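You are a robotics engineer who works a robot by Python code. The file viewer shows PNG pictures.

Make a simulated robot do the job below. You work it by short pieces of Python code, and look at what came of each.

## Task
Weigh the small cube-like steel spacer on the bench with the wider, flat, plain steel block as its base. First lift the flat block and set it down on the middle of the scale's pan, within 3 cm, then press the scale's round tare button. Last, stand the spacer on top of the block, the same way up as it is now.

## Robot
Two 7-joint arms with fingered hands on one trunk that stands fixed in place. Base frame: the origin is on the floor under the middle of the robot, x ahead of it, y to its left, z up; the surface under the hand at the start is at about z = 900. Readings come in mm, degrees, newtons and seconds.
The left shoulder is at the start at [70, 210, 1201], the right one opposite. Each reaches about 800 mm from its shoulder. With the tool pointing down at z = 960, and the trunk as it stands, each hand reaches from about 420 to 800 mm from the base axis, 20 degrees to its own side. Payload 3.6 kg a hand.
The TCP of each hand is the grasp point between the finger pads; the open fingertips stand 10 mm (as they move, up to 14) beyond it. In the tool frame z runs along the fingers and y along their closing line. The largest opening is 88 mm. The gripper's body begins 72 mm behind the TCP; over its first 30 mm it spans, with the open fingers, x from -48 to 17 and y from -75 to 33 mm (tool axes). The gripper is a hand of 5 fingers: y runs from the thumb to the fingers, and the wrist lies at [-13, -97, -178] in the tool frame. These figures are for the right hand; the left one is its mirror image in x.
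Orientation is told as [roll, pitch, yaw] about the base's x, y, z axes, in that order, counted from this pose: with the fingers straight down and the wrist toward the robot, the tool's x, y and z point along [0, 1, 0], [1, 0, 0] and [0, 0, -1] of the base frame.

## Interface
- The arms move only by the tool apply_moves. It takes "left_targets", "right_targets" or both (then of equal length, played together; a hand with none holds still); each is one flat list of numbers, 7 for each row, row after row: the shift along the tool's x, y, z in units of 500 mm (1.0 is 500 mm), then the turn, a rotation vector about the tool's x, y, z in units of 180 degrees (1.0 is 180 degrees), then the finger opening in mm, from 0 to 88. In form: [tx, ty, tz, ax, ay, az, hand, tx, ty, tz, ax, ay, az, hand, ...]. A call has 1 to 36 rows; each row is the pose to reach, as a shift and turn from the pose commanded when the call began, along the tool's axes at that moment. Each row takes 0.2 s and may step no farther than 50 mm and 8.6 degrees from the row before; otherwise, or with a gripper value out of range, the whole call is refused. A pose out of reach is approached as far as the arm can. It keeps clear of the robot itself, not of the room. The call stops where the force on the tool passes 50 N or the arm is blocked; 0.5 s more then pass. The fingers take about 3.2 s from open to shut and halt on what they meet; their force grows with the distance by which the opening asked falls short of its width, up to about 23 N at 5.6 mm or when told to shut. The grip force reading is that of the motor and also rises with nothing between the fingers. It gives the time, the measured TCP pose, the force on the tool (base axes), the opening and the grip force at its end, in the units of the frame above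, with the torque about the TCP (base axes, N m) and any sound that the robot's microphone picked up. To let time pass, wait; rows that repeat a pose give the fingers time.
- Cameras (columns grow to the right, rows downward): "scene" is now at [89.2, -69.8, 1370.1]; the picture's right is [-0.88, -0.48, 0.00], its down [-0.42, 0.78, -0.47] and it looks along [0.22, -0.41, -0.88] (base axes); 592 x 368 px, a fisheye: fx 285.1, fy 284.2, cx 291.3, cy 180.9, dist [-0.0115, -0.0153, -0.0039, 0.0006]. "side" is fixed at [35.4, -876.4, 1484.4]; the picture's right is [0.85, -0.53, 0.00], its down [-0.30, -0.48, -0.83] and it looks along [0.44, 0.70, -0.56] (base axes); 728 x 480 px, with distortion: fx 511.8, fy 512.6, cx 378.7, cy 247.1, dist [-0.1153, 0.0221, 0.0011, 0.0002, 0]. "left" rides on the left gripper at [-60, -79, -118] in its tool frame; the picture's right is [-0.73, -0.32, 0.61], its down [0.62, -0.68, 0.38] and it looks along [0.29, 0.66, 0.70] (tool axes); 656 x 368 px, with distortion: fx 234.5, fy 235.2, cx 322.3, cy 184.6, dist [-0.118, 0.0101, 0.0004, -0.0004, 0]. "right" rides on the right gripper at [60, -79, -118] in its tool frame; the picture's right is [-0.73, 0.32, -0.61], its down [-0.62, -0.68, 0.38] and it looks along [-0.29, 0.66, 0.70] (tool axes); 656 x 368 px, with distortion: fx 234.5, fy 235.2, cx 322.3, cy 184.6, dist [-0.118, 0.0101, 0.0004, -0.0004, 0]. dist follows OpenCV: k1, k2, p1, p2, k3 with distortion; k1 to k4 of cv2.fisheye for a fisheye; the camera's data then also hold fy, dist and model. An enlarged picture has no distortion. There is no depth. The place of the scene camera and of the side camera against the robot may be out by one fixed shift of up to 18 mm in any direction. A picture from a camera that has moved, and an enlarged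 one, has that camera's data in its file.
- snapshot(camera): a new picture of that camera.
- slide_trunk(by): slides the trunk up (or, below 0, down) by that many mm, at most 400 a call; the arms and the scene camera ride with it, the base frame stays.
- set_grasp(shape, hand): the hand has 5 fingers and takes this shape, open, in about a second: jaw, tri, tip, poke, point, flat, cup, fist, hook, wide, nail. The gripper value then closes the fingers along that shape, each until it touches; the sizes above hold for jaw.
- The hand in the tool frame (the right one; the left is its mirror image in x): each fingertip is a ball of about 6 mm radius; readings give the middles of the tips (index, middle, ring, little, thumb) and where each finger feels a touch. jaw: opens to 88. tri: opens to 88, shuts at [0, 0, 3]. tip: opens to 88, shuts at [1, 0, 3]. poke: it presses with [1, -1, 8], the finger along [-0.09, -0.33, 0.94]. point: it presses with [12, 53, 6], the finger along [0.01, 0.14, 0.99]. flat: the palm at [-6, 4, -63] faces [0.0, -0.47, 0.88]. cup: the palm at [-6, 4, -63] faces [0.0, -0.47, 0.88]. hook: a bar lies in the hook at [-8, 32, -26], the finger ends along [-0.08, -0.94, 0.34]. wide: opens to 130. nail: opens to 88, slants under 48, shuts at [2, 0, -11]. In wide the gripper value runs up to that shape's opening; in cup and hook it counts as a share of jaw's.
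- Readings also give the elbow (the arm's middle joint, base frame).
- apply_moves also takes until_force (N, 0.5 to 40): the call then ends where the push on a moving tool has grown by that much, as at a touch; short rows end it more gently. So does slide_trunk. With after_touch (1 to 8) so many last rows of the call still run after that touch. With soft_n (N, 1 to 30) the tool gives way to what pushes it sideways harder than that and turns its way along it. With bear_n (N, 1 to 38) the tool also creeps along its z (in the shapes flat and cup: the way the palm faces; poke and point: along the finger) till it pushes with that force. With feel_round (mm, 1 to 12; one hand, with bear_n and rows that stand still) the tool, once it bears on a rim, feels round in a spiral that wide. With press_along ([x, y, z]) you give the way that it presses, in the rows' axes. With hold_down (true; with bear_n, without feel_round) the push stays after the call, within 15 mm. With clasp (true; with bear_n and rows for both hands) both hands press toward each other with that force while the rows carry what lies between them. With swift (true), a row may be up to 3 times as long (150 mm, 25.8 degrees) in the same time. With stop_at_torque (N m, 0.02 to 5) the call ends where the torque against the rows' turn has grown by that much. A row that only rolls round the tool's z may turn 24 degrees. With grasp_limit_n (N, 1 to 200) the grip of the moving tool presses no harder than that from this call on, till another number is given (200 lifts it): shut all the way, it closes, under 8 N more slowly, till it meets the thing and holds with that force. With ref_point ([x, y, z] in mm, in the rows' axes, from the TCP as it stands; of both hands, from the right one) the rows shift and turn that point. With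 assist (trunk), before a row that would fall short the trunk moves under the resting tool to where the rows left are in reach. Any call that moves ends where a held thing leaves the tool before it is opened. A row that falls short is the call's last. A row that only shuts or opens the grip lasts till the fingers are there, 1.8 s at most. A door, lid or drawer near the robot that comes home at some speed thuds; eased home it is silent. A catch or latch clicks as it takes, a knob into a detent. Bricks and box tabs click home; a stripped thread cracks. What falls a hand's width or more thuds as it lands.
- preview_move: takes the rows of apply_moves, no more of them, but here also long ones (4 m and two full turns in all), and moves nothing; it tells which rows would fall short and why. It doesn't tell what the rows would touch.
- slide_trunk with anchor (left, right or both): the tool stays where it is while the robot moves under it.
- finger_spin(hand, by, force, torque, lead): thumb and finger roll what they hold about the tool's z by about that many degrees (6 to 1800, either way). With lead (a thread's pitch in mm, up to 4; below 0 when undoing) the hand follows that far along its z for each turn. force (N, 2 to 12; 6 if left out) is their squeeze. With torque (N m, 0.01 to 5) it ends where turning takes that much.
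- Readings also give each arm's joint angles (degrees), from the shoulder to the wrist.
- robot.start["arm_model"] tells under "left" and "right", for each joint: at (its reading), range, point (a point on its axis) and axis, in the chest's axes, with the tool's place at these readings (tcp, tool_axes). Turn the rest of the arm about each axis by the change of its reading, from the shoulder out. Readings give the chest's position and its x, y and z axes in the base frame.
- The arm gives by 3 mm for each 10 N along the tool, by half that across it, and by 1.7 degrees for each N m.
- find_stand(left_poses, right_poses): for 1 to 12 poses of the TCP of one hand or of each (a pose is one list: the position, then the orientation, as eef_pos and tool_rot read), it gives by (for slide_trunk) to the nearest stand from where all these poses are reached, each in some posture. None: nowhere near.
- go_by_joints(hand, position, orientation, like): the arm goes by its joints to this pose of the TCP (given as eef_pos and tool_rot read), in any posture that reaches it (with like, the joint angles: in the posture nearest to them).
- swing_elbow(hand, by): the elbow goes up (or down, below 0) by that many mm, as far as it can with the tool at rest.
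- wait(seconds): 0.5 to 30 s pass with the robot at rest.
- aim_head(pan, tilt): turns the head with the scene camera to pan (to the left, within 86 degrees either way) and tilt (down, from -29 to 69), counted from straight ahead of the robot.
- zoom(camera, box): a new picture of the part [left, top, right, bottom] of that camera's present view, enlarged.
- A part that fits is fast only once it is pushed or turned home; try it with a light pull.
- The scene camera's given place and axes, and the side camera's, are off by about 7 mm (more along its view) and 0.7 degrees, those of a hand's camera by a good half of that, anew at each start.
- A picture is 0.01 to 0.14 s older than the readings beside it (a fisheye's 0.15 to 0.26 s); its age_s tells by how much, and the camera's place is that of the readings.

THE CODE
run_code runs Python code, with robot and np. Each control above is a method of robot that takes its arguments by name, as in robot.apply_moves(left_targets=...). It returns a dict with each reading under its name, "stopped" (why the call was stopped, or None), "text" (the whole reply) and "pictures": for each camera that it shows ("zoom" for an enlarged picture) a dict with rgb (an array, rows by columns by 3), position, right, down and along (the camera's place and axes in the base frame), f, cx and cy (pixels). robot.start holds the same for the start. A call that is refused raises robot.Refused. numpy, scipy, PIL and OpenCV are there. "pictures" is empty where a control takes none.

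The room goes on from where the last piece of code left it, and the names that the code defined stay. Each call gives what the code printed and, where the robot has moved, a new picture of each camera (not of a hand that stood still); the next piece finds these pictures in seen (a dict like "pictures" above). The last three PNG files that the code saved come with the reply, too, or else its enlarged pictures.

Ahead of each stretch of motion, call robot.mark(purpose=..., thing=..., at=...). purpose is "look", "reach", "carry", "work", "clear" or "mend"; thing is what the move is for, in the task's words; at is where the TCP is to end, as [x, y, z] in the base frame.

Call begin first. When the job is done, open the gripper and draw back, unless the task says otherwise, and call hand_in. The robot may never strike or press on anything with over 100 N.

Request:
begin()

```text
The code runs in /workdir/runs/start0.
time: 0.0
left_eef_pos: [566.1, -55.3, 1219.5]
left_tool_rot: [0.0, 0.1, 0.0]
left_contact_force: [-0.3, 0.1, 0.2]
left_ft_torque: [0.0, 0.03, 0.04]
left_width: 87.8
left_grip_force: 0.2
left_shape: jaw
left_fingertips: [[-5.1, 49.2, 1.9], [8.7, 50.4, 3.2], [23.3, 49.6, 0.2], [36.0, 48.5, -16.1], [0.4, -49.5, 0.2]]
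left_joint angles: [121.4, 6.8, -97.3, 75.4, 86.6, -80.8, 69.2]
left_elbow: [335.5, 220.4, 1360.1]
right_eef_pos: [349.0, -421.6, 1111.3]
right_tool_rot: [0.1, 0.1, 0.0]
right_contact_force: [-0.2, 0.1, -0.1]
right_ft_torque: [0.0, 0.01, 0.01]
right_width: 87.6
right_grip_force: 0.0
right_shape: jaw
right_fingertips: [[5.4, 49.8, 2.2], [-8.0, 49.7, 2.8], [-22.9, 50.2, -0.3], [-36.4, 47.8, -16.2], [0.5, -49.4, 0.4]]
right_joint angles: [46.1, 127.3, -45.0, 131.4, 103.2, -43.2, 17.2]
right_elbow: [-36.9, -466.2, 1334.4]
trunk travel left (down, up): [-737.0, 203.0]
chest position: [1.6, -2.2, 1200.5]
chest axes: [[1.0, -0.0002, -0.0019], [0.0002, 1.0, 0.0016], [0.0019, -0.0016, 1.0]]
head pan, tilt: [-61.5, 61.9]
at 0 s; pictures: scene, right, left, side
```

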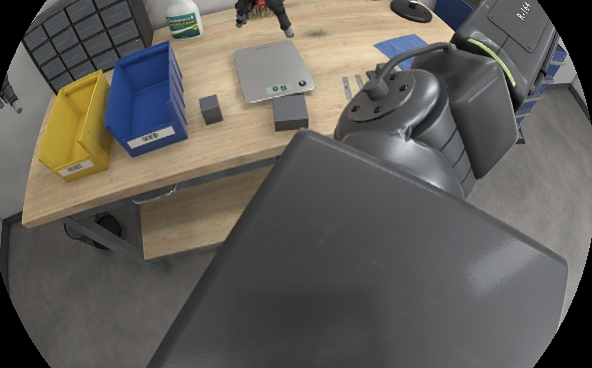

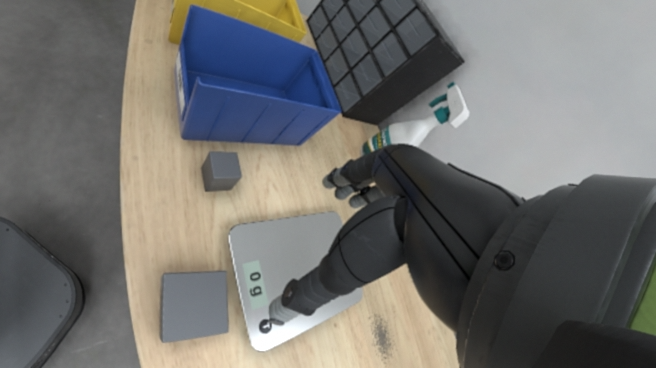

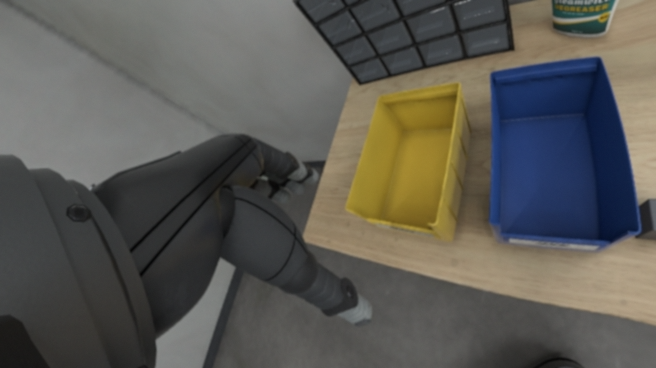

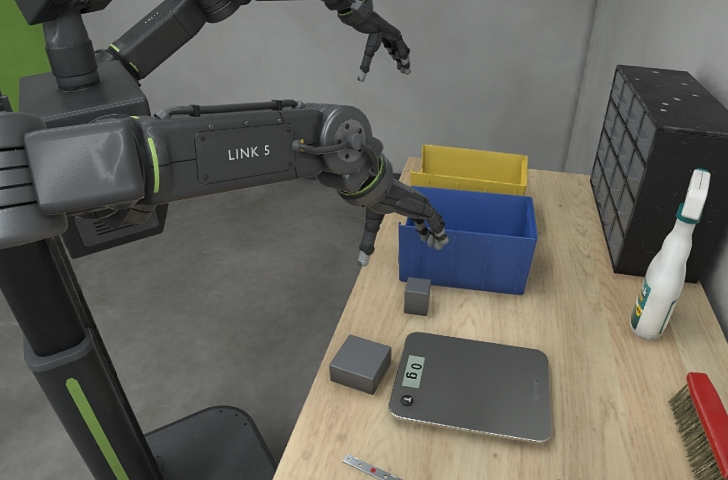

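```python
import numpy as np, cv2
from PIL import Image
print(robot.start.keys())
for k,v in robot.start['pictures'].items():
    print(k, {a:(b if a!='rgb' else b.shape) for a,b in v.items()})
z1=robot.zoom(camera='side', box=[310,260,570,460])
print(z1['text'])
z2=robot.zoom(camera='scene', box=[185,30,335,140])
z3=robot.zoom(camera='right', box=[140,140,380,368])
for z in (z1,z2,z3):
    print({a:(b if a!='rgb' else b.shape) for a,b in z['pictures']['zoom'].items()})
print(robot.start['arm_model'])
```

```text
dict_keys(['stopped', 'text', 'time', 'left_eef_pos', 'left_tool_rot', 'left_contact_force', 'left_ft_torque', 'left_width', 'left_grip_force', 'left_shape', 'left_fingertips', 'left_joint angles', 'left_elbow', 'right_eef_pos', 'right_tool_rot', 'right_contact_force', 'right_ft_torque', 'right_width', 'right_grip_force', 'right_shape', 'right_fingertips', 'right_joint angles', 'right_elbow', 'trunk travel left (down, up)', 'chest position', 'chest axes', 'head pan, tilt', 'pictures', 'arm_model'])
scene {'position': array([  89.2,  -69.8, 1370.1]), 'right': array([-0.8792, -0.4765,  0.0009]), 'down': array([-0.4212,  0.7762, -0.4692]), 'along': array([ 0.2229, -0.4129, -0.8831]), 'f': 285.1, 'cx': 291.3, 'cy': 180.9, 'fy': 284.2, 'dist': array([-0.0115, -0.0153, -0.0039,  0.0006]), 'model': 'fisheye', 'age_s': 0.247, 'rgb': (368, 592, 3)}
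right {'position': array([ 269.1, -362.6, 1227.3]), 'right': array([ 0.3249, -0.7269,  0.605 ]), 'down': array([-0.6817, -0.6233, -0.3829]), 'along': array([ 0.6555, -0.2881, -0.6981]), 'f': 234.5, 'cx': 322.3, 'cy': 184.6, 'fy': 235.2, 'dist': array([-0.118 ,  0.0101,  0.0004, -0.0004,  0.    ]), 'model': 'radial', 'age_s': 0.045, 'rgb': (368, 656, 3)}
left {'position': array([ 486.6, -116.2, 1337.9]), 'right': array([-0.3234, -0.7249, -0.6082]), 'down': array([-0.6814,  0.6244, -0.3819]), 'along': array([ 0.6566,  0.2909, -0.6958]), 'f': 234.5, 'cx': 322.3, 'cy': 184.6, 'fy': 235.2, 'dist': array([-0.118 ,  0.0101,  0.0004, -0.0004,  0.    ]), 'model': 'radial', 'age_s': 0.04, 'rgb': (368, 656, 3)}
side {'position': array([  35.4, -876.4, 1484.4]), 'right': array([ 0.8477, -0.5305,  0.    ]), 'down': array([-0.2985, -0.477 , -0.8266]), 'along': array([ 0.4385,  0.7007, -0.5627]), 'f': 511.8, 'cx': 378.7, 'cy': 247.1, 'fy': 512.6, 'dist': array([-0.1153,  0.0221,  0.0011,  0.0002,  0.    ]), 'model': 'radial', 'age_s': 0.05, 'rgb': (480, 728, 3)}
2.31 times; it has an f, cx and cy of its own
{'position': array([  35.4, -876.4, 1484.4]), 'right': array([ 0.8477, -0.5305,  0.    ]), 'down': array([-0.2985, -0.477 , -0.8266]), 'along': array([ 0.4385,  0.7007, -0.5627]), 'f': 1182.8, 'cx': 216.0, 'cy': -29.9, 'age_s': 0.05, 'rgb': (479, 728, 3)}
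{'position': array([  89.2,  -69.8, 1370.1]), 'right': array([-0.8792, -0.4765,  0.0009]), 'down': array([-0.4212,  0.7762, -0.4692]), 'along': array([ 0.2229, -0.4129, -0.8831]), 'f': 965.7, 'cx': 425.5, 'cy': 669.0, 'age_s': 0.247, 'rgb': (592, 592, 3)}
{'position': array([ 269.1, -362.6, 1227.3]), 'right': array([ 0.3249, -0.7269,  0.605 ]), 'down': array([-0.6817, -0.6233, -0.3829]), 'along': array([ 0.6555, -0.2881, -0.6981]), 'f': 323.2, 'cx': 436.8, 'cy': 66.9, 'age_s': 0.045, 'rgb': (373, 656, 3)}
{'left': {'at': [121.42, 6.82, -97.35, 75.38, 86.57, -80.83, 69.22], 'range': [[-66.0, 170.0], [-23.0, 147.0], [-147.0, 147.0], [2.0, 144.0], [-164.0, 164.0], [-81.0, 81.0], [-172.0, 172.0]], 'point': [[67.7, 144.3, 0.0], [67.7, 212.2, -0.1], [145.6, 223.2, 47.7], [332.2, 220.2, 157.8], [389.8, 144.9, 180.8], [464.2, -37.9, 198.0], [497.4, -38.0, 154.1]], 'axis': [[0.0, -1.0, 0.0016], [-0.5229, 0.0014, 0.8524], [-0.8464, -0.1195, -0.519], [0.5056, 0.1256, -0.8536], [-0.3755, 0.9228, -0.0866], [-0.7451, -0.3561, -0.5639], [-0.604, 0.0017, 0.797]], 'slides': [False, False, False, False, False, False, False], 'tcp': [561.6, -50.9, 20.4], 'tool_axes': [[-0.0001, 1.0, -0.0022], [1.0, 0.0001, 0.0027], [0.0027, -0.0022, -1.0]]}, 'right': {'at': [46.06, 127.31, -45.03, 131.36, 103.21, -43.15, 17.25], 'range': [[-66.0, 170.0], [-23.0, 147.0], [-147.0, 147.0], [2.0, 144.0], [-164.0, 164.0], [-81.0, 81.0], [-172.0, 172.0]], 'point': [[67.7, -140.4, 0.5], [67.7, -208.3, 0.6], [27.5, -281.5, 39.4], [-40.3, -464.6, 133.3], [56.9, -471.2, 127.3], [247.2, -430.9, 90.2], [280.4, -431.0, 46.4]], 'axis': [[0.0, -1.0, 0.0016], [-0.6925, -0.0012, -0.7214], [-0.4372, -0.7947, 0.421], [0.0844, 0.4298, 0.899], [0.961, 0.2035, -0.1875], [0.2373, -0.9546, 0.18], [0.6037, -0.0003, -0.7972]], 'slides':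 [False, False, False, False, False, False, False], 'tcp': [344.5, -418.4, -87.4], 'tool_axes': [[-0.001, 1.0, -0.0011], [1.0, 0.001, 0.0023], [0.0023, -0.0011, -1.0]]}}
at 0 s; pictures: 002_zoom.png, 003_zoom.png, 004_zoom.png
```

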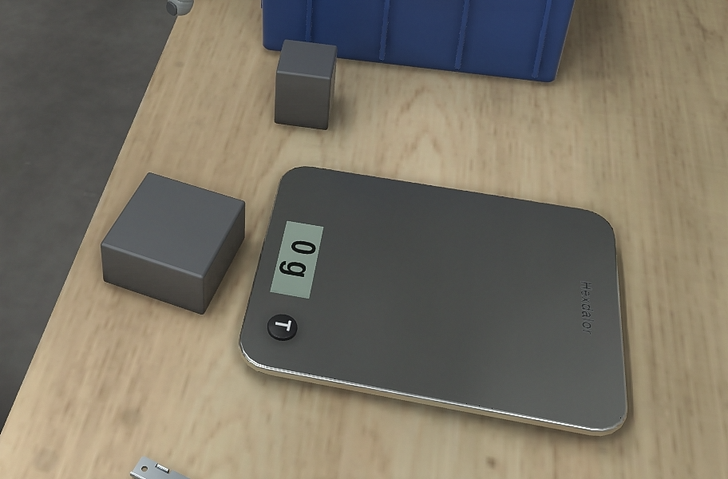

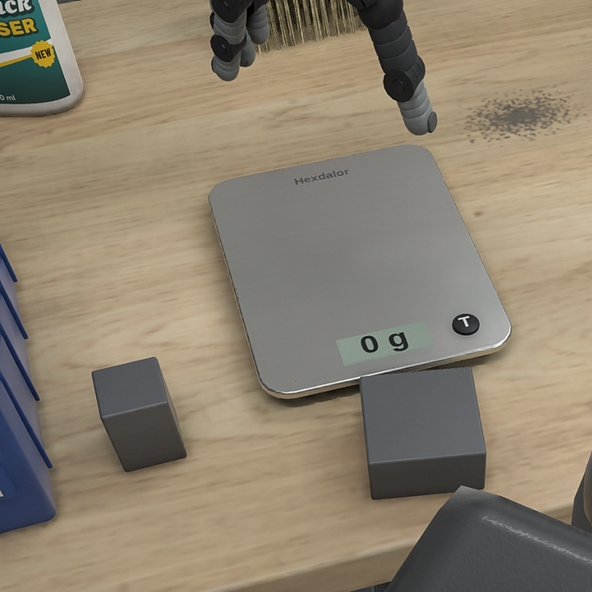

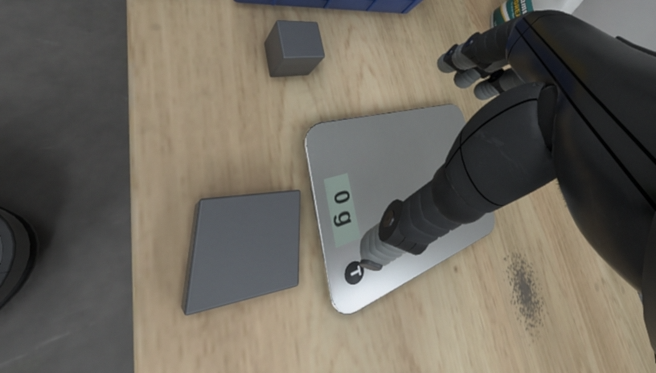

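```python
Z={}
def zm(name,cam,box):
    z=robot.zoom(camera=cam, box=box)['pictures']['zoom']; Z[name]=z
    Image.fromarray(z['rgb']).save(name+'.png'); print(name,z['rgb'].shape,z['f'],z['cx'],z['cy'])
    return z
Z['side0']=z1['pictures']['zoom'];Z['scene0']=z2['pictures']['zoom'];Z['right0']=z3['pictures']['zoom']
zm('b_side','side',[315,325,410,405]);zm('b_scene','scene',[260,82,322,142]);zm('b_right','right',[140,260,250,355])
```

```text
b_side (479, 728, 3) 3003.4 460.4 -457.5
b_scene (592, 592, 3) 2208.4 298.4 850.6
b_right (373, 656, 3) 697.0 760.8 -228.9
at 0 s; pictures: b_side.png, b_scene.png, b_right.png
```

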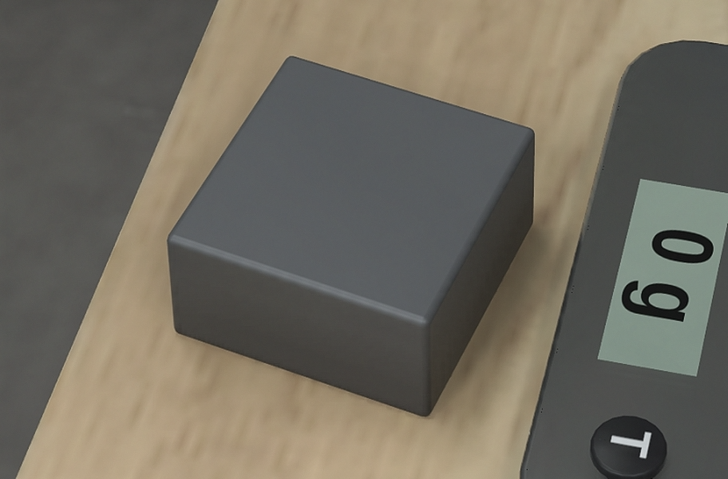

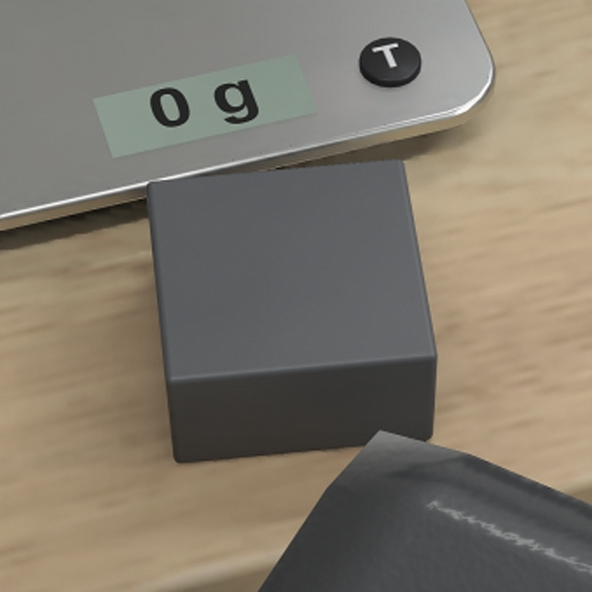

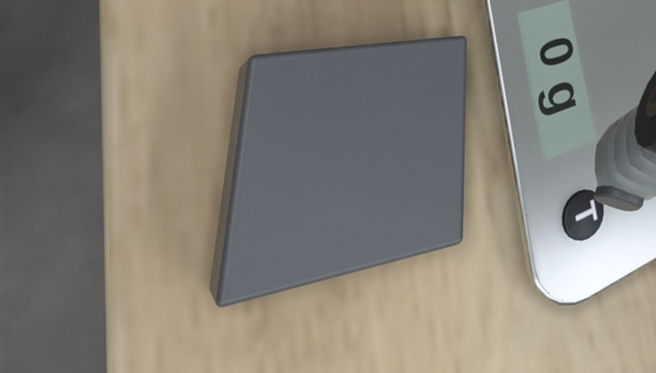

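```python
zm('s_side','side',[378,258,458,338]);zm('s_scene','scene',[182,80,242,140]);zm('s_right','right',[185,140,260,202])
```

```text
s_side (479, 728, 3) 3048.0 128.5 -64.7
s_scene (592, 592, 3) 2208.4 959.6 892.0
s_right (373, 656, 3) 1347.9 922.6 268.7
at 0 s; pictures: s_side.png, s_scene.png, s_right.png
```

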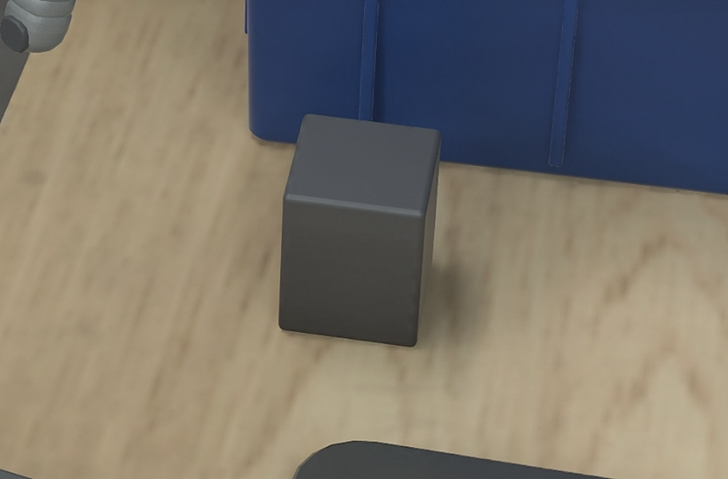

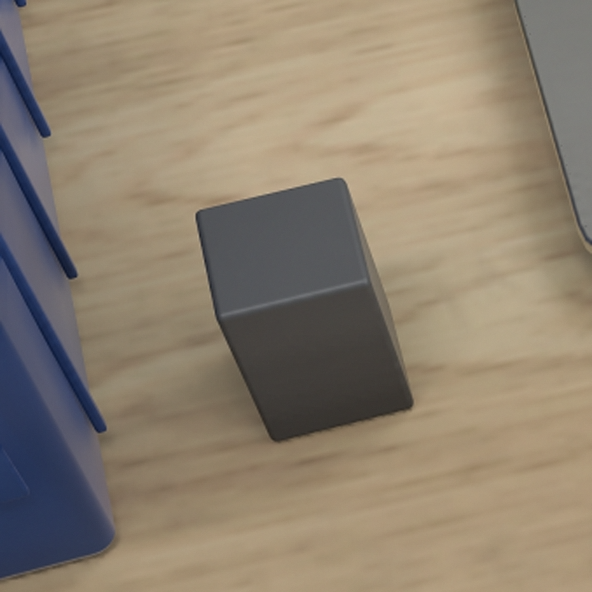

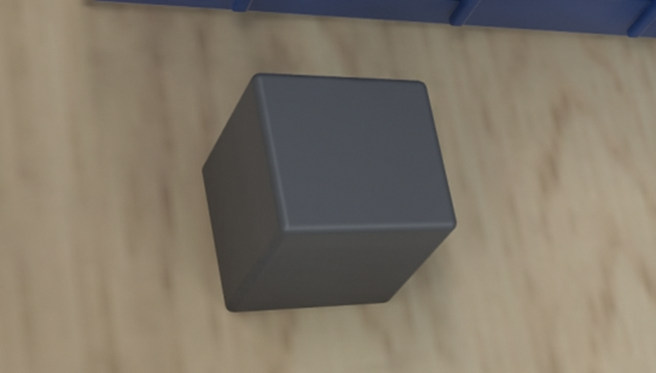

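```python
from scipy.optimize import least_squares
from scipy.spatial.transform import Rotation as Rot
def ray(c,u,v):
    d=c['along']+c['right']*(u-c['cx'])/c['f']+c['down']*(v-c['cy'])/c.get('fy',c['f'])
    return np.array(c['position'],float), d/np.linalg.norm(d)
def tri(obs):
    A=np.zeros((3,3));b=np.zeros(3)
    rs=[ray(Z[n],*p) for n,p in obs]
    for o,d in rs:
        M=np.eye(3)-np.outer(d,d);A+=M;b+=M@o
    X=np.linalg.solve(A,b)
    return X,[round(float(np.linalg.norm(np.cross(X-o,d))),1) for o,d in rs]
def onz(c,u,v,z):
    o,d=ray(c,u,v);return o+d*(z-o[2])/d[2]
OB={
'bFLt':[('b_scene',(168,380)),('b_side',(290,55)),('b_right',(251,56))],
'bBLt':[('b_scene',(147,182)),('b_side',(536,129)),('b_right',(467,36))],
'bBRt':[('b_scene',(404,159)),('b_side',(428,322)),('b_right',(463,243))],
'bFRt':[('b_scene',(437,357)),('b_side',(167,237)),('b_right',(219,307))],
'bFLb':[('b_scene',(175,464)),('b_right',(239,69))],
'bFRb':[('b_scene',(433,439)),('b_side',(174,332)),('b_right',(209,288))],
'bBRb':[('b_side',(428,418))],'bBLb':[('b_side',(534,225))],
'sFLt':[('s_scene',(219,318)),('s_side',(304,113)),('s_right',(254,72))],
'sBLt':[('s_scene',(195,212)),('s_side',(441,129)),('s_right',(425,81))],
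'sBRt':[('s_scene',(344,177)),('s_side',(424,214)),('s_right',(457,226))],
'sFRt':[('s_scene',(368,283)),('s_side',(284,197)),('s_right',(284,229))],
'sFLb':[('s_scene',(274,442)),('s_right',(202,170))],
'sFRb':[('s_scene',(414,407)),('s_side',(278,330)),('s_right',(227,312))],
'sBRb':[('s_side',(416,348)),('s_right',(388,302))],
'T':[('b_scene',(389,58)),('b_side',(629,445)),('b_right',(583,214))],
'dFL':[('b_scene',(113,158)),('b_side',(641,179)),('b_right',(516,11))],
'dFR':[('b_scene',(319,113)),('b_side',(598,359)),('b_right',(544,159))],
'dBR':[('b_scene',(297,55)),('b_side',(696,376))],
}
for k,o in OB.items():
    if len(o)>1:
        X,r=tri(o);print(k,X.round(1),r)
zm('c_side','side',[380,320,565,450]);zm('c_scene','scene',[225,32,322,112]);zm('c_right','right',[215,200,375,360])
```

```text
bFLt [ 296.7 -370.2  937.5] [7.0, 2.9, 6.2]
bBLt [ 335.4 -425.9  936.7] [7.0, 3.8, 5.9]
bBRt [ 279.6 -464.5  936.3] [7.9, 4.0, 6.6]
bFRt [ 241.2 -408.3  936.4] [7.7, 2.9, 6.6]
bFLb [ 293.3 -367.7  909.4] [5.7, 5.7]
bFRb [ 241.  -408.1  903.2] [8.5, 3.1, 7.9]
sFLt [ 439.4 -318.4  953.5] [5.8, 3.8, 3.6]
sBLt [ 467.5 -344.7  952.6] [5.8, 4.7, 3.4]
sBRt [ 441.  -372.   952.7] [6.2, 4.6, 4.3]
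sFRt [ 414.  -345.3  952.7] [6.0, 3.8, 4.2]
sFLb [ 434.4 -317.2  909.5] [4.3, 4.3]
sFRb [ 413.2 -345.7  905.3] [6.3, 3.7, 4.8]
sBRb [ 448.  -368.2  898.9] [1.9, 1.9]
T [ 306.2 -509.2  921.8] [7.8, 4.2, 7.2]
dFL [ 356.9 -441.6  920.9] [7.4, 4.0, 6.7]
dFR [ 315.4 -483.6  920. ] [8.0, 4.0, 6.9]
dBR [ 329.1 -504.9  923.5] [4.6, 4.6]
c_side (479, 728, 3) 1798.4 23.4 -256.2
c_scene (592, 592, 3) 1542.3 406.7 945.3
c_right (373, 656, 3) 488.1 392.5 -32.1
at 0 s; pictures: c_side.png, c_scene.png, c_right.png
```

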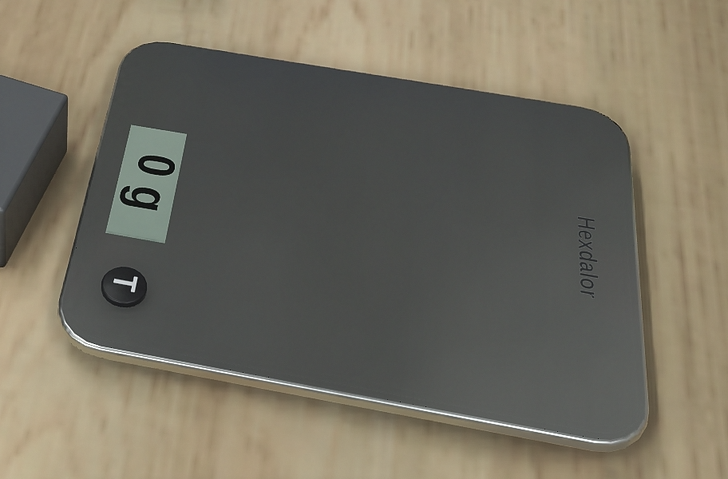

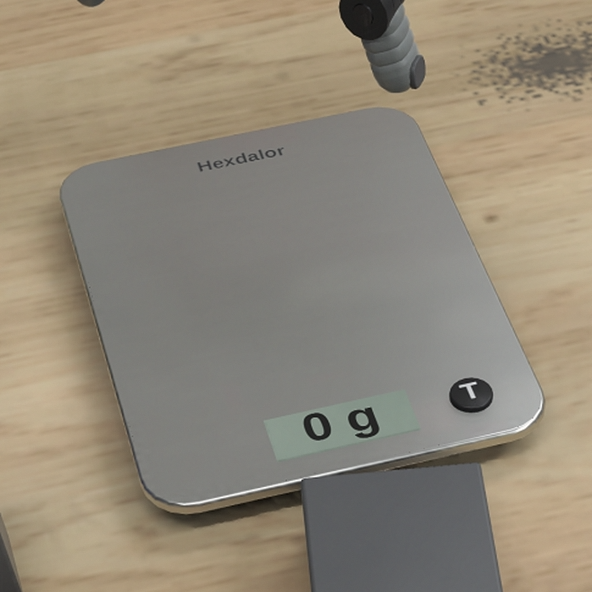

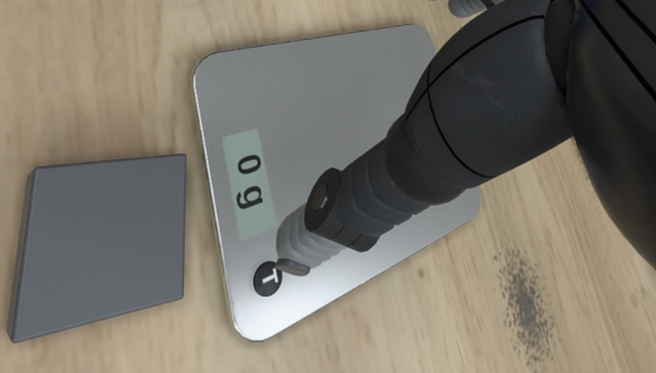

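```python
R0=np.array([[0,1,0],[1,0,0],[0,0,-1]],float).T
def Rtool(rpy): return Rot.from_euler('xyz',rpy,degrees=True).as_matrix()@R0
def rpy_of(R): return Rot.from_matrix(R@R0.T).as_euler('xyz',degrees=True)
def proj(c,X):
    d=np.array(X,float)-c['position'];z=d@c['along']
    return np.array([c['cx']+c['f']*(d@c['right'])/z,c['cy']+c.get('fy',c['f'])*(d@c['down'])/z])
def tips(r,h): return np.array(r[h+'_eef_pos'])+np.array(r[h+'_fingertips'])@Rtool(r[h+'_tool_rot']).T
def draw(name,pts,out=None,c=None):
    c=c or Z[name];im=c['rgb'].copy()
    for X in pts:
        p=proj(c,X);cv2.drawMarker(im,tuple(int(round(a)) for a in p),(255,0,0),cv2.MARKER_CROSS,9,1);print(name,np.round(X,1),p.round(1))
    Image.fromarray(im).save((out or name)+'.png')
S=robot.start
zm('f_side','side',[345,195,465,280]);draw('f_side',tips(S,'right'))
zm('f_scene','scene',[225,0,305,60]);draw('f_scene',tips(S,'right'))
zm('g_side','side',[335,20,435,95]);draw('g_side',tips(S,'left'))
```

```text
f_side (479, 728, 3) 2874.0 215.3 293.6
f_side [ 398.8 -416.2 1109. ] [480.3 220.2]
f_side [ 398.7 -429.6 1108.4] [513.4 248.4]
f_side [ 399.2 -444.5 1111.5] [554.3 266.4]
f_side [ 396.8 -458.  1127.4] [587.2 239.4]
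f_side [ 299.6 -421.1 1111. ] [137.  349.8]
f_scene (592, 592, 3) 1759.9 492.5 1370.0
f_scene [ 398.8 -416.2 1109. ] [ 65.5 269.4]
f_scene [ 398.7 -429.6 1108.4] [ 96.7 244.8]
f_scene [ 399.2 -444.5 1111.5] [125.7 202.2]
f_scene [ 396.8 -458.  1127.4] [152.2 111.3]
f_scene [ 299.6 -421.1 1111. ] [418.  367.3]
g_side (479, 728, 3) 3097.6 324.9 1408.4
g_side [ 615.3  -60.4 1217.5] [511.1 324.1]
g_side [ 616.5  -46.6 1216.2] [489.3 317.7]
g_side [ 615.7  -32.  1219.2] [461.7 298. ]
g_side [ 614.6  -19.3 1235.5] [438.  237.4]
g_side [ 516.6  -54.9 1219.4] [232.6 360.9]
at 0 s; pictures: f_side.png, f_scene.png, g_side.png
```

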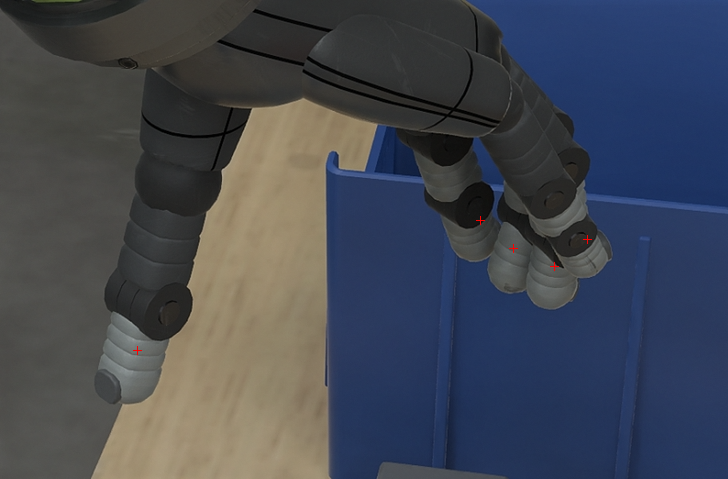

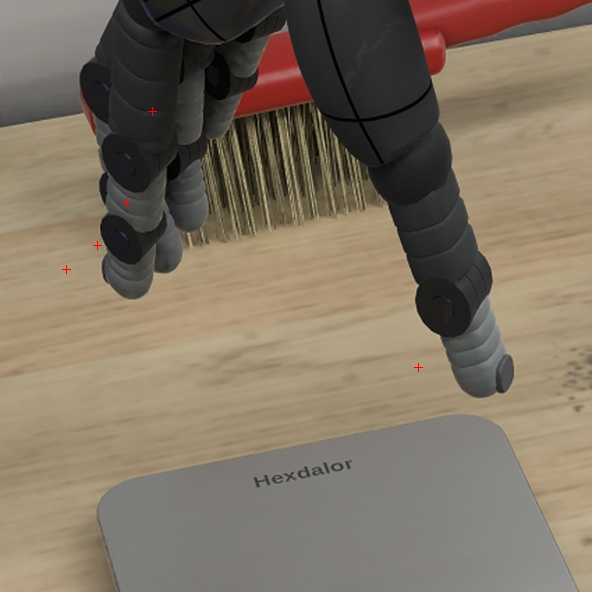

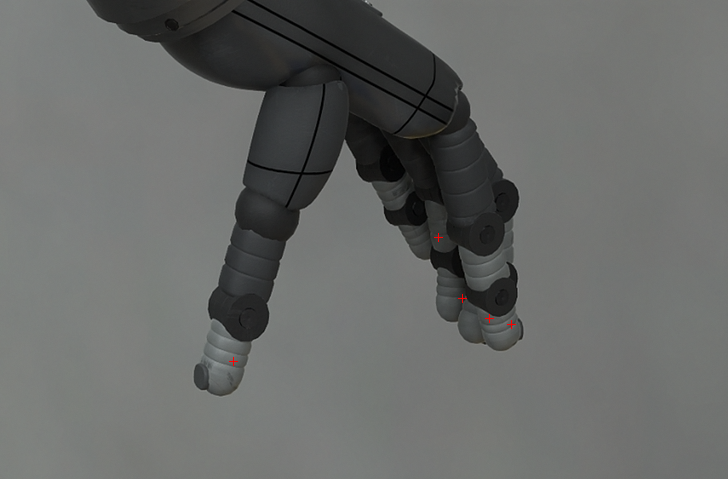

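```python
zm('f_right','right',[245,150,400,345]);draw('f_right',tips(S,'right'))
zm('g_scene','scene',[0,70,50,120]);draw('g_scene',tips(S,'left'))
```

```text
f_right (373, 656, 3) 421.3 327.3 62.8
f_right [ 398.8 -416.2 1109. ] [349.3  40.4]
f_right [ 398.7 -429.6 1108.4] [369.8  60.4]
f_right [ 399.2 -444.5 1111.5] [397.7  77.7]
f_right [ 396.8 -458.  1127.4] [444.6  87.7]
f_right [ 299.6 -421.1 1111. ] [263.3 277.7]
g_scene (592, 592, 3) 321.7 689.7 689.7
g_scene [ 615.3  -60.4 1217.5] [ 84.  504.7]
g_scene [ 616.5  -46.6 1216.2] [ 63.3 515.7]
g_scene [ 615.7  -32.  1219.2] [ 31.2 523.2]
g_scene [ 614.6  -19.3 1235.5] [-37.3 511.8]
g_scene [ 516.6  -54.9 1219.4] [135.2 548.2]
at 0 s; pictures: f_right.png, g_scene.png
```

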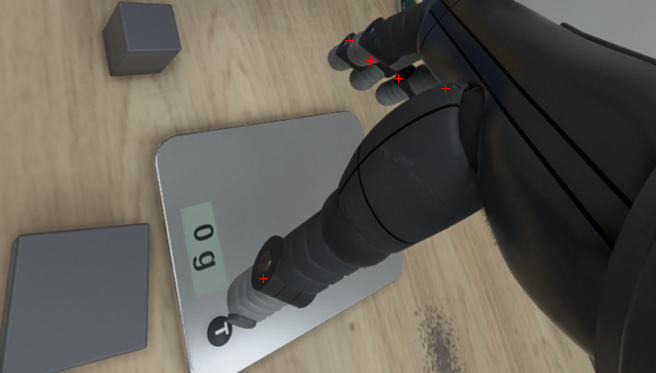

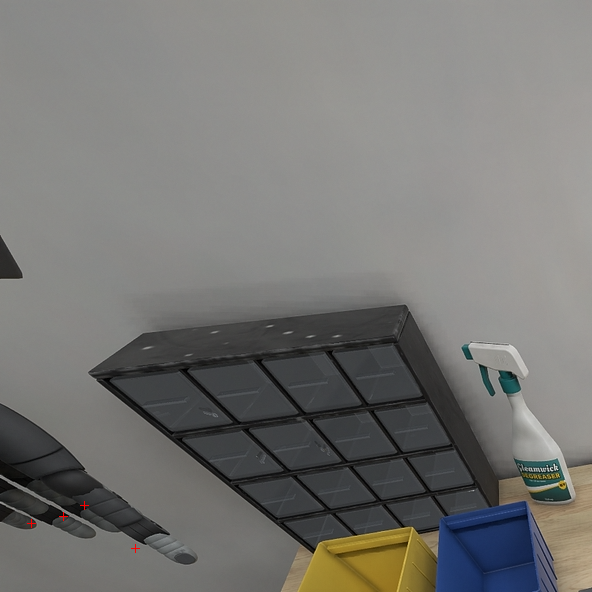

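```python
camof=lambda n:n.split('_')[1]
TR=tips(S,'right');TL=tips(S,'left')
KN=[('f_side',TR[0],(472,240)),('f_side',TR[1],(510,272)),('f_side',TR[2],(550,287)),('f_side',TR[3],(587,259)),('f_side',TR[4],(132,380)),
('f_scene',TR[0],(130,277)),('f_scene',TR[1],(161,252)),('f_scene',TR[2],(188,211)),('f_scene',TR[3],(213,120)),('f_scene',TR[4],(480,373)),
('g_side',TL[0],(500,333)),('g_side',TL[1],(476,326)),('g_side',TL[2],(452,306)),('g_side',TL[3],(425,245)),('g_side',TL[4],(222,378)),
('f_right',TR[0],(340,58)),('f_right',TR[1],(362,78)),('f_right',TR[2],(389,94)),('f_right',TR[4],(247,302))]
CAMS=['scene','side','right']
def corr(c,p):
    c=dict(c);R=Rot.from_rotvec(np.radians(p[3:6])).as_matrix()
    c['position']=np.array(c['position'])+p[:3]
    for k in('right','down','along'):c[k]=R@c[k]
    return c
def boxpts(pre,q,zt):
    cx,cy,a,w,d,h=q;a=np.radians(a)
    v=np.array([np.cos(a),np.sin(a),0]);u=np.array([np.sin(a),-np.cos(a),0]) # v back, u right
    o={}
    for n1,s1 in(('F',-1),('B',1)):
        for n2,s2 in(('L',-1),('R',1)):
            for n3,zz in(('t',zt+h),('b',zt)):
                o[pre+n1+n2+n3]=np.array([cx,cy,zz])+v*s1*d/2+u*s2*w/2
    return o
OB['dBL']=[('c_scene',(263,420)),('c_side',(187,134)),('c_right',(258,128))]
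OB['dBR']=[('b_scene',(297,55)),('b_side',(696,376))]
OB['H']=[('c_scene',(203,166)),('c_side',(586,223))]
FREE=['T','dFL','dFR','dBR','dBL','H']
def unpack(x):
    cp={c:x[6*i:6*i+6] for i,c in enumerate(CAMS)}
    zt=x[18];P={};P.update(boxpts('b',x[19:25],zt));P.update(boxpts('s',x[25:31],zt))
    for i,k in enumerate(FREE):P[k]=x[32+3*i:35+3*i]
    return cp,zt,P,x[31]
def res(x):
    cp,zt,P,dt=unpack(x);r=[]
    def add(n,X,uv,s):
        c=corr(Z[n],cp[camof(n)]);o,d=ray(c,*uv);r.extend(np.cross(X-o,d)/s)
    for k,o in OB.items():
        for n,uv in o:add(n,P[k],uv,0.5)
    for n,X,uv in KN:add(n,X-[0,0,dt],uv,1.3)
    for c in CAMS:
        s,a=(3,0.35) if c=='right' else (9,0.6)
        r.extend(cp[c][:3]/s);r.extend(cp[c][3:]/a)
    r.append(dt/2.)
    for k in FREE[2:]: r.append((P[k][2]-P['dFL'][2])/0.4)
    return np.array(r)
x0=np.r_[np.zeros(18),900,288,-417,-55,68,68,34,440,-345,-45,38,38,50,0,np.concatenate([tri(OB[k])[0] for k in FREE])]
sol=least_squares(res,x0);x=sol.x;cp,zt,P,dt=unpack(x)
sd=np.sqrt(np.diag(np.linalg.inv(sol.jac.T@sol.jac)))
np.set_printoptions(suppress=True,precision=2,linewidth=150)
print(sol.cost,cp,zt,dt);print('block',x[19:25],sd[18:25]);print('spacer',x[25:31]);print({k:P[k] for k in FREE})
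zs=P['dFL'][2]
cs=corr(Z['c_side'],cp['side']);cc=corr(Z['c_scene'],cp['scene'])
a=np.radians(-45);v=np.array([np.cos(a),np.sin(a),0]);u=np.array([np.sin(a),-np.cos(a),0])
for nm,c,pts in [('side',cs,[(200,46),(560,103),(632,170),(646,390),(580,437),(120,355),(65,290),(115,90)]),('scene',cc,[(64,210),(135,465),(200,503),(500,433),(535,370),(428,140),(360,110),(110,160)])]:
    for p in pts:
        X=onz(c,*p,zs);print(nm,p,X,round(X@u,1),round(X@v,1))
```

```text
28.487135974372876 {'scene': array([ 7.23,  6.51,  2.2 ,  0.7 , -0.73,  0.14]), 'side': array([ 3.87,  7.91, -1.49,  0.05,  0.09, -0.31]), 'right': array([ 2.72,  2.15,  5.09, -0.16, -0.35,  0.58])} 901.1177294497902 2.2958822212526875
block [ 296.91 -411.15  -55.42   68.22   68.63   33.76] [2.42 0.71 0.65 0.19 0.44 0.44 0.49]
spacer [ 452.23 -337.58  -43.86   38.46   38.74   48.68]
{'T': array([ 315.2 , -503.57,  920.54]), 'dFL': array([ 366.79, -435.51,  918.59]), 'dFR': array([ 324.52, -477.8 ,  918.53]), 'dBR': array([ 340.69, -494.73,  918.66]), 'dBL': array([ 383.39, -452.85,  918.69]), 'H': array([ 489.77, -576.64,  918.47])}
side (200, 46) [ 420.01 -413.03  918.59] -4.9 589.0
side (560, 103) [ 529.71 -524.27  918.59] -3.8 745.3
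side (632, 170) [ 526.54 -567.33  918.59] 28.8 773.5
side (646, 390) [ 449.32 -643.54  918.59] 137.3 772.8
side (580, 437) [ 414.41 -644.4   918.59] 162.6 748.7
side (120, 355) [ 296.08 -528.26  918.59] 164.2 582.9
side (65, 290) [ 295.19 -492.51  918.59] 139.5 557.0
side (115, 90) [ 372.4  -415.04  918.59] 30.2 556.8
scene (64, 210) [ 528.93 -522.21  918.59] -4.8 743.3
scene (135, 465) [ 416.13 -408.03  918.59] -5.7 582.8
scene (200, 503) [ 382.34 -403.    918.59] 14.6 555.3
scene (500, 433) [ 295.2  -491.03  918.59] 138.5 555.9
scene (535, 370) [ 298.56 -529.41  918.59] 163.2 585.5
scene (428, 140) [ 407.64 -639.31  918.59] 163.8 740.3
scene (360, 110) [ 446.   -643.95  918.59] 140.0 770.7
scene (110, 160) [ 529.81 -560.42  918.59] 21.6 770.9
at 0 s; pictures: none, as the robot has not moved
```

```python
from scipy.spatial.transform import Slerp
from scipy.interpolate import CubicSpline, PchipInterpolator
def rows_for(p0,R_0,poses):
    out=[]
    for p,R,g in poses:
        out+=list(R_0.T@(np.array(p,float)-p0)/500)+list(Rot.from_matrix(R_0.T@R).as_rotvec(degrees=True)/180)+[g]
    return [float(a) for a in out]
p0=np.array(S['right_eef_pos']);Rr=Rtool(S['right_tool_rot'])
Y=lambda y:Rtool([0,0,y])
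pl=[([295,-408,990],Y(34.6),88),([295,-408,920],Y(34.6),88),([295,-408,980],Y(34.6),88),([417,-528,980],Y(45),88),([417,-528,938],Y(45),88),([417,-528,1010],Y(45),88),([315,-504,980],Y(0),88),([315,-504,928],Y(0),88),([315,-504,1000],Y(0),88),([452,-338,1000],Y(-44),88),([452,-338,935],Y(-44),88),([452,-338,1010],Y(-44),88),([419,-531,1010],Y(-45),88),([419,-531,985],Y(-45),88)]
print(robot.preview_move(right_targets=rows_for(p0,Rr,pl))['text'])
print(robot.find_stand(right_poses=[list(p)+[float(a) for a in rpy_of(R)] for p,R,g in pl[:12]])['text'])
zm('n_side','side',[385,170,555,325]);zm('n_scene','scene',[95,30,235,165]);zm('n_right','right',[165,0,350,200])
```

```text
every row is in reach
right fingertips at the last pose, as now bent (base frame): [[456.0, -561.0, 984.0], [447.0, -572.0, 983.0], [437.0, -582.0, 986.0], [426.0, -590.0, 1002.0], [382.0, -495.0, 985.0]]
by: 0.0
n_side (479, 728, 3) 1557.9 81.3 238.5
n_scene (592, 592, 3) 766.5 745.3 605.1
n_right (373, 656, 3) 374.2 451.8 347.0
at 0 s; pictures: scene, side, n_side.png, n_scene.png, n_right.png
```

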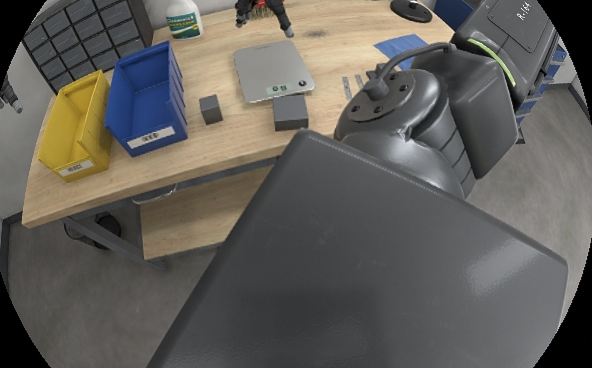

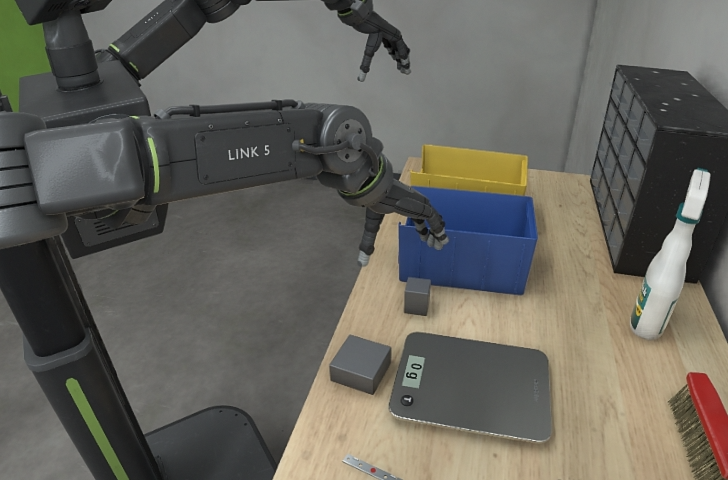

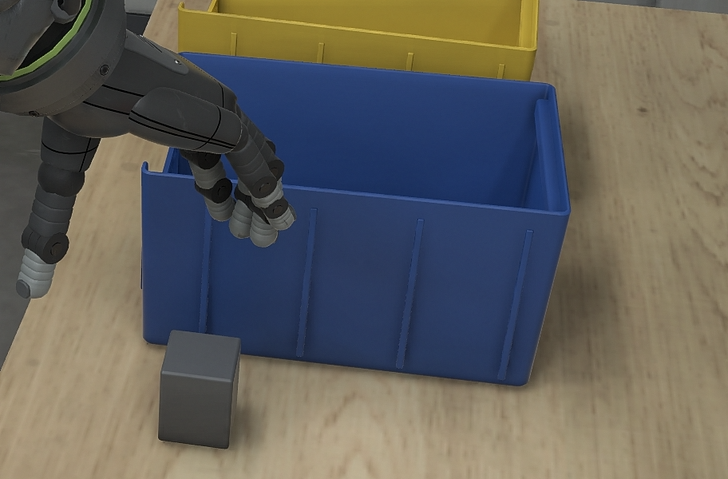

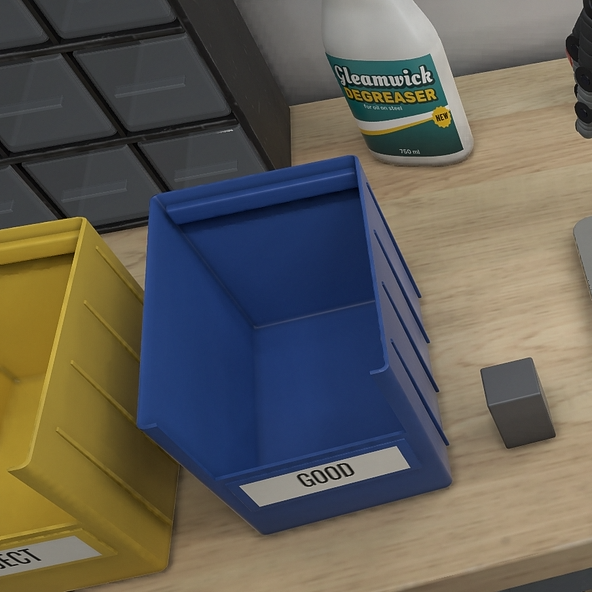

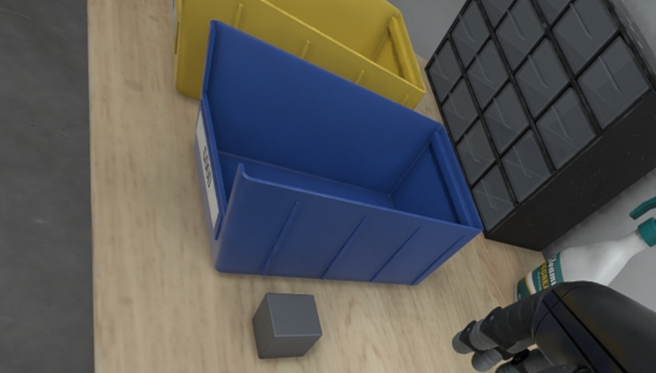

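```python
def tric(obs):
    A=np.zeros((3,3));b=np.zeros(3)
    rs=[ray(corr(Z[n],cp[camof(n)]),*p) for n,p in obs]
    for o,d in rs:
        M=np.eye(3)-np.outer(d,d);A+=M;b+=M@o
    X=np.linalg.solve(A,b)
    return X,[round(float(np.linalg.norm(np.cross(X-o,d))),1) for o,d in rs]
for o in ([('n_side',(143,172)),('n_scene',(386,368)),('n_right',(241,176))],[('n_side',(568,214)),('n_scene',(357,156)),('n_right',(479,230))],[('n_side',(146,342)),('n_scene',(452,484)),('n_right',(216,270))]):
    X,r=tric(o);print(X,r,'in spacer tool frame',Y(-44).T@(X-[452.2,-337.6,935]))
def path(p0,R_0,g0,wps,R1,g1,n,rot_span=(0,1),g_span=(0,1),ease=(True,True)):
    """smooth path through waypoints, eased in time"""
    pts=np.array([p0]+[np.array(w,float) for w in wps])
    s=np.r_[0,np.cumsum(np.linalg.norm(np.diff(pts,axis=0),axis=1))];s=s/s[-1]
    f=PchipInterpolator(s,pts,axis=0)
    sl=Slerp([0,1],Rot.from_matrix([R_0,R1]));out=[]
    for i in range(1,n+1):
        t=i/n
        if ease==(True,True): e=0.5*t+0.5*(3*t*t-2*t**3) if n<5 else 0.2*t+0.8*(3*t*t-2*t**3)
        elif ease==(False,False): e=t
        elif ease==(True,False): e=0.3*t+0.7*t*t
        else: e=0.3*t+0.7*(1-(1-t)**2)
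        k=np.clip((t-rot_span[0])/(rot_span[1]-rot_span[0]),0,1);k=0.5*k+0.5*(3*k*k-2*k**3)
        kg=np.clip((t-g_span[0])/(g_span[1]-g_span[0]),0,1)
        out.append((f(e),sl(float(np.clip(k,0,1))).as_matrix(),float(g0+(g1-g0)*kg)))
    return out
CMD={'p':p0.copy(),'R':Rr.copy(),'g':88.}
def show(r):
    print('\n'.join(l for l in r['text'].split('\n') if not l.startswith(('left_','chest axes','head','trunk'))))
def run(poses,**kw):
    global last
    r=robot.apply_moves(right_targets=rows_for(CMD['p'],CMD['R'],poses),**kw);last=r
    if r['stopped']: CMD.update(p=np.array(r['right_eef_pos']),R=Rtool(r['right_tool_rot']),g=poses[-1][2])
    else: CMD.update(p=np.array(poses[-1][0],float),R=poses[-1][1],g=poses[-1][2])
    show(r);return r
Rb=Y(34.6);Bc=np.array([296.9,-411.2,0])
pre=Bc+Rb[:,0]*4+[0,0,972]
robot.mark(purpose='reach',thing='flat steel block',at=[float(pre[0]),float(pre[1]),921.])
r=run(path(CMD['p'],CMD['R'],88,[pre+[3,-1,35],pre],Rb,88,8,rot_span=(0,0.9)))
```

```text
[ 463.07 -261.27 1024.3 ] [0.6, 0.9, 1.2] in spacer tool frame [ 62.46 -45.21 -89.3 ]
[ 630.8  -417.92 1022.63] [1.6, 1.7, 2.6] in spacer tool frame [ 66.29 184.27 -87.63]
[ 467.88 -261.98  902.8 ] [0.6, 0.5, 1.0] in spacer tool frame [ 65.29 -41.25  32.2 ]
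time: 3.0
right_eef_pos: [293.6, -406.8, 973.1]
right_tool_rot: [-0.1, 0.2, 34.7]
right_contact_force: [0.5, 0.0, -0.3]
right_ft_torque: [-0.01, -0.02, 0.05]
right_width: 87.6
right_grip_force: 0.0
right_shape: jaw
right_fingertips: [[5.4, 49.8, 2.2], [-8.0, 49.7, 2.8], [-22.9, 50.2, -0.3], [-36.4, 47.8, -16.2], [0.5, -49.4, 0.4]]
right_joint angles: [62.2, 121.7, -84.4, 130.3, 115.2, -35.4, -42.3]
right_elbow: [-49.7, -485.7, 1268.3]
right joints allow a turn about the tool's z of: [10.0, -70.0]
chest position: [1.3, -2.2, 1200.5]
at 3 s; pictures: scene, right, side
```

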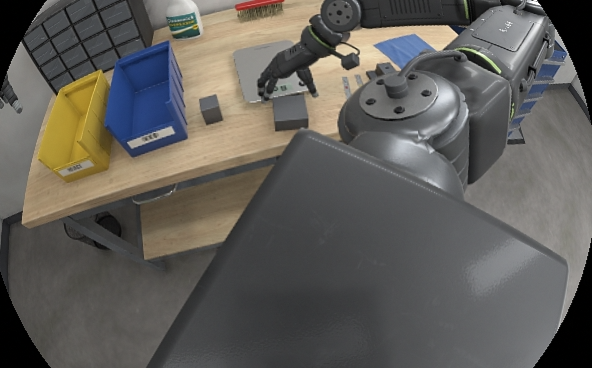

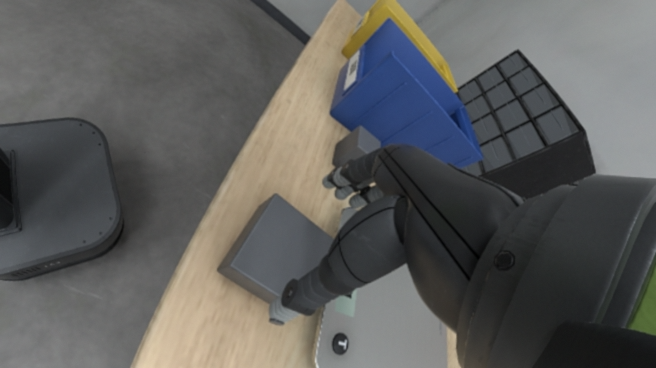

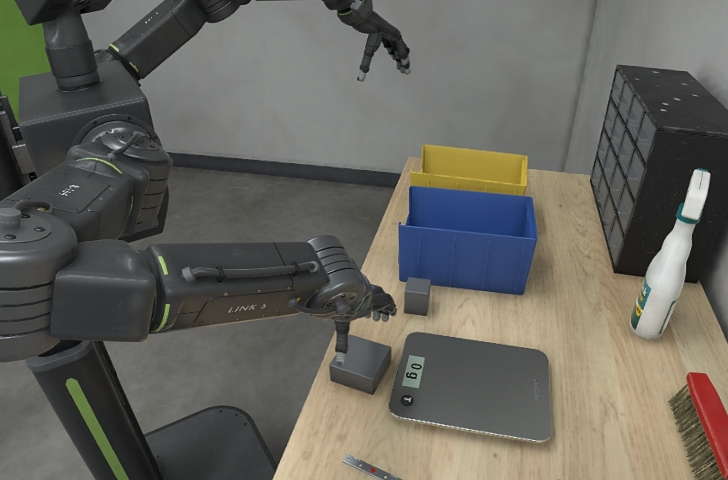

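```python
r1=r
T1=tips(r1,'right');bp=[P[k] for k in P if k[0]=='b']
def corr_hand(c,rr):
    # hand camera correction is fixed in the tool frame
    Q=Rtool(rr['right_tool_rot'])@Rr.T
    return corr(c,np.r_[Q@cp['right'][:3],Q@cp['right'][3:]])
zm('h_side','side',[315,295,425,400]);draw('h_side',list(T1-[0,0,dt])+bp,c=corr(Z['h_side'],cp['side']))
zm('h_scene','scene',[250,65,325,140]);draw('h_scene',list(T1-[0,0,dt])+bp,c=corr(Z['h_scene'],cp['scene']))
zm('h_right','right',[205,160,385,362]);draw('h_right',list(T1-[0,0,dt])+bp+[P['T']],c=corr_hand(Z['h_right'],r1))
```

```text
h_side (479, 728, 3) 2301.2 403.6 -215.4
h_side [ 331.5 -374.   968.4] [353.   92.3]
h_side [ 339.  -385.1  967.8] [389.9 104.4]
h_side [ 347.9 -397.   971. ] [432.3 108.3]
h_side [ 353.7 -409.5  986.9] [468.6  86.8]
h_side [ 252.7 -434.5  970.6] [232.5 297.7]
h_side [ 305.5 -363.5  934.9] [272.8 176.9]
h_side [ 305.5 -363.5  901.1] [276.1 248. ]
h_side [ 249.4 -402.3  934.9] [178.8 316.8]
h_side [ 249.4 -402.3  901.1] [184.7 389.3]
h_side [ 344.5 -420.   934.9] [461.  234.2]
h_side [ 344.5 -420.   901.1] [459.8 306. ]
h_side [ 288.3 -458.8  934.9] [377.9 382.8]
h_side [ 288.3 -458.8  901.1] [378.8 455.8]
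h_scene (592, 592, 3) 2028.9 325.2 886.4
h_scene [ 331.5 -374.   968.4] [132.  309.3]
h_scene [ 339.  -385.1  967.8] [129.5 273.5]
h_scene [ 347.9 -397.   971. ] [123.  224.5]
h_scene [ 353.7 -409.5  986.9] [122.5 141.8]
h_scene [ 252.7 -434.5  970.6] [500.8 255.8]
h_scene [ 305.5 -363.5  934.9] [205.4 455.5]
h_scene [ 305.5 -363.5  901.1] [213.4 531.7]
h_scene [ 249.4 -402.3  934.9] [452.  432.6]
h_scene [ 249.4 -402.3  901.1] [447.5 509.6]
h_scene [ 344.5 -420.   934.9] [187.2 270.7]
h_scene [ 344.5 -420.   901.1] [195.7 351.9]
h_scene [ 288.3 -458.8  934.9] [420.6 249.8]
h_scene [ 288.3 -458.8  901.1] [417.8 331.7]
h_right (373, 656, 3) 390.6 380.5 42.1
h_right [ 331.5 -374.   968.4] [390.  38.]
h_right [ 339.  -385.1  967.8] [408.7  56. ]
h_right [ 347.9 -397.   971. ] [434.2  71.7]
h_right [ 353.7 -409.5  986.9] [476.2  81.5]
h_right [ 252.7 -434.5  970.6] [306.1 258.4]
h_right [ 305.5 -363.5  934.9] [304.1  55.3]
h_right [ 305.5 -363.5  901.1] [275.2  77.2]
h_right [ 249.4 -402.3  934.9] [221.6 180.2]
h_right [ 249.4 -402.3  901.1] [196.4 190.8]
h_right [ 344.5 -420.   934.9] [401.8 133.7]
h_right [ 344.5 -420.   901.1] [365.6 146. ]
h_right [ 288.3 -458.8  934.9] [355.2 265.3]
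h_right [ 288.3 -458.8  901.1] [316.2 264.4]
h_right [ 315.2 -503.6  920.5] [415.1 322.3]
at 3 s; pictures: h_side.png, h_scene.png, h_right.png
```

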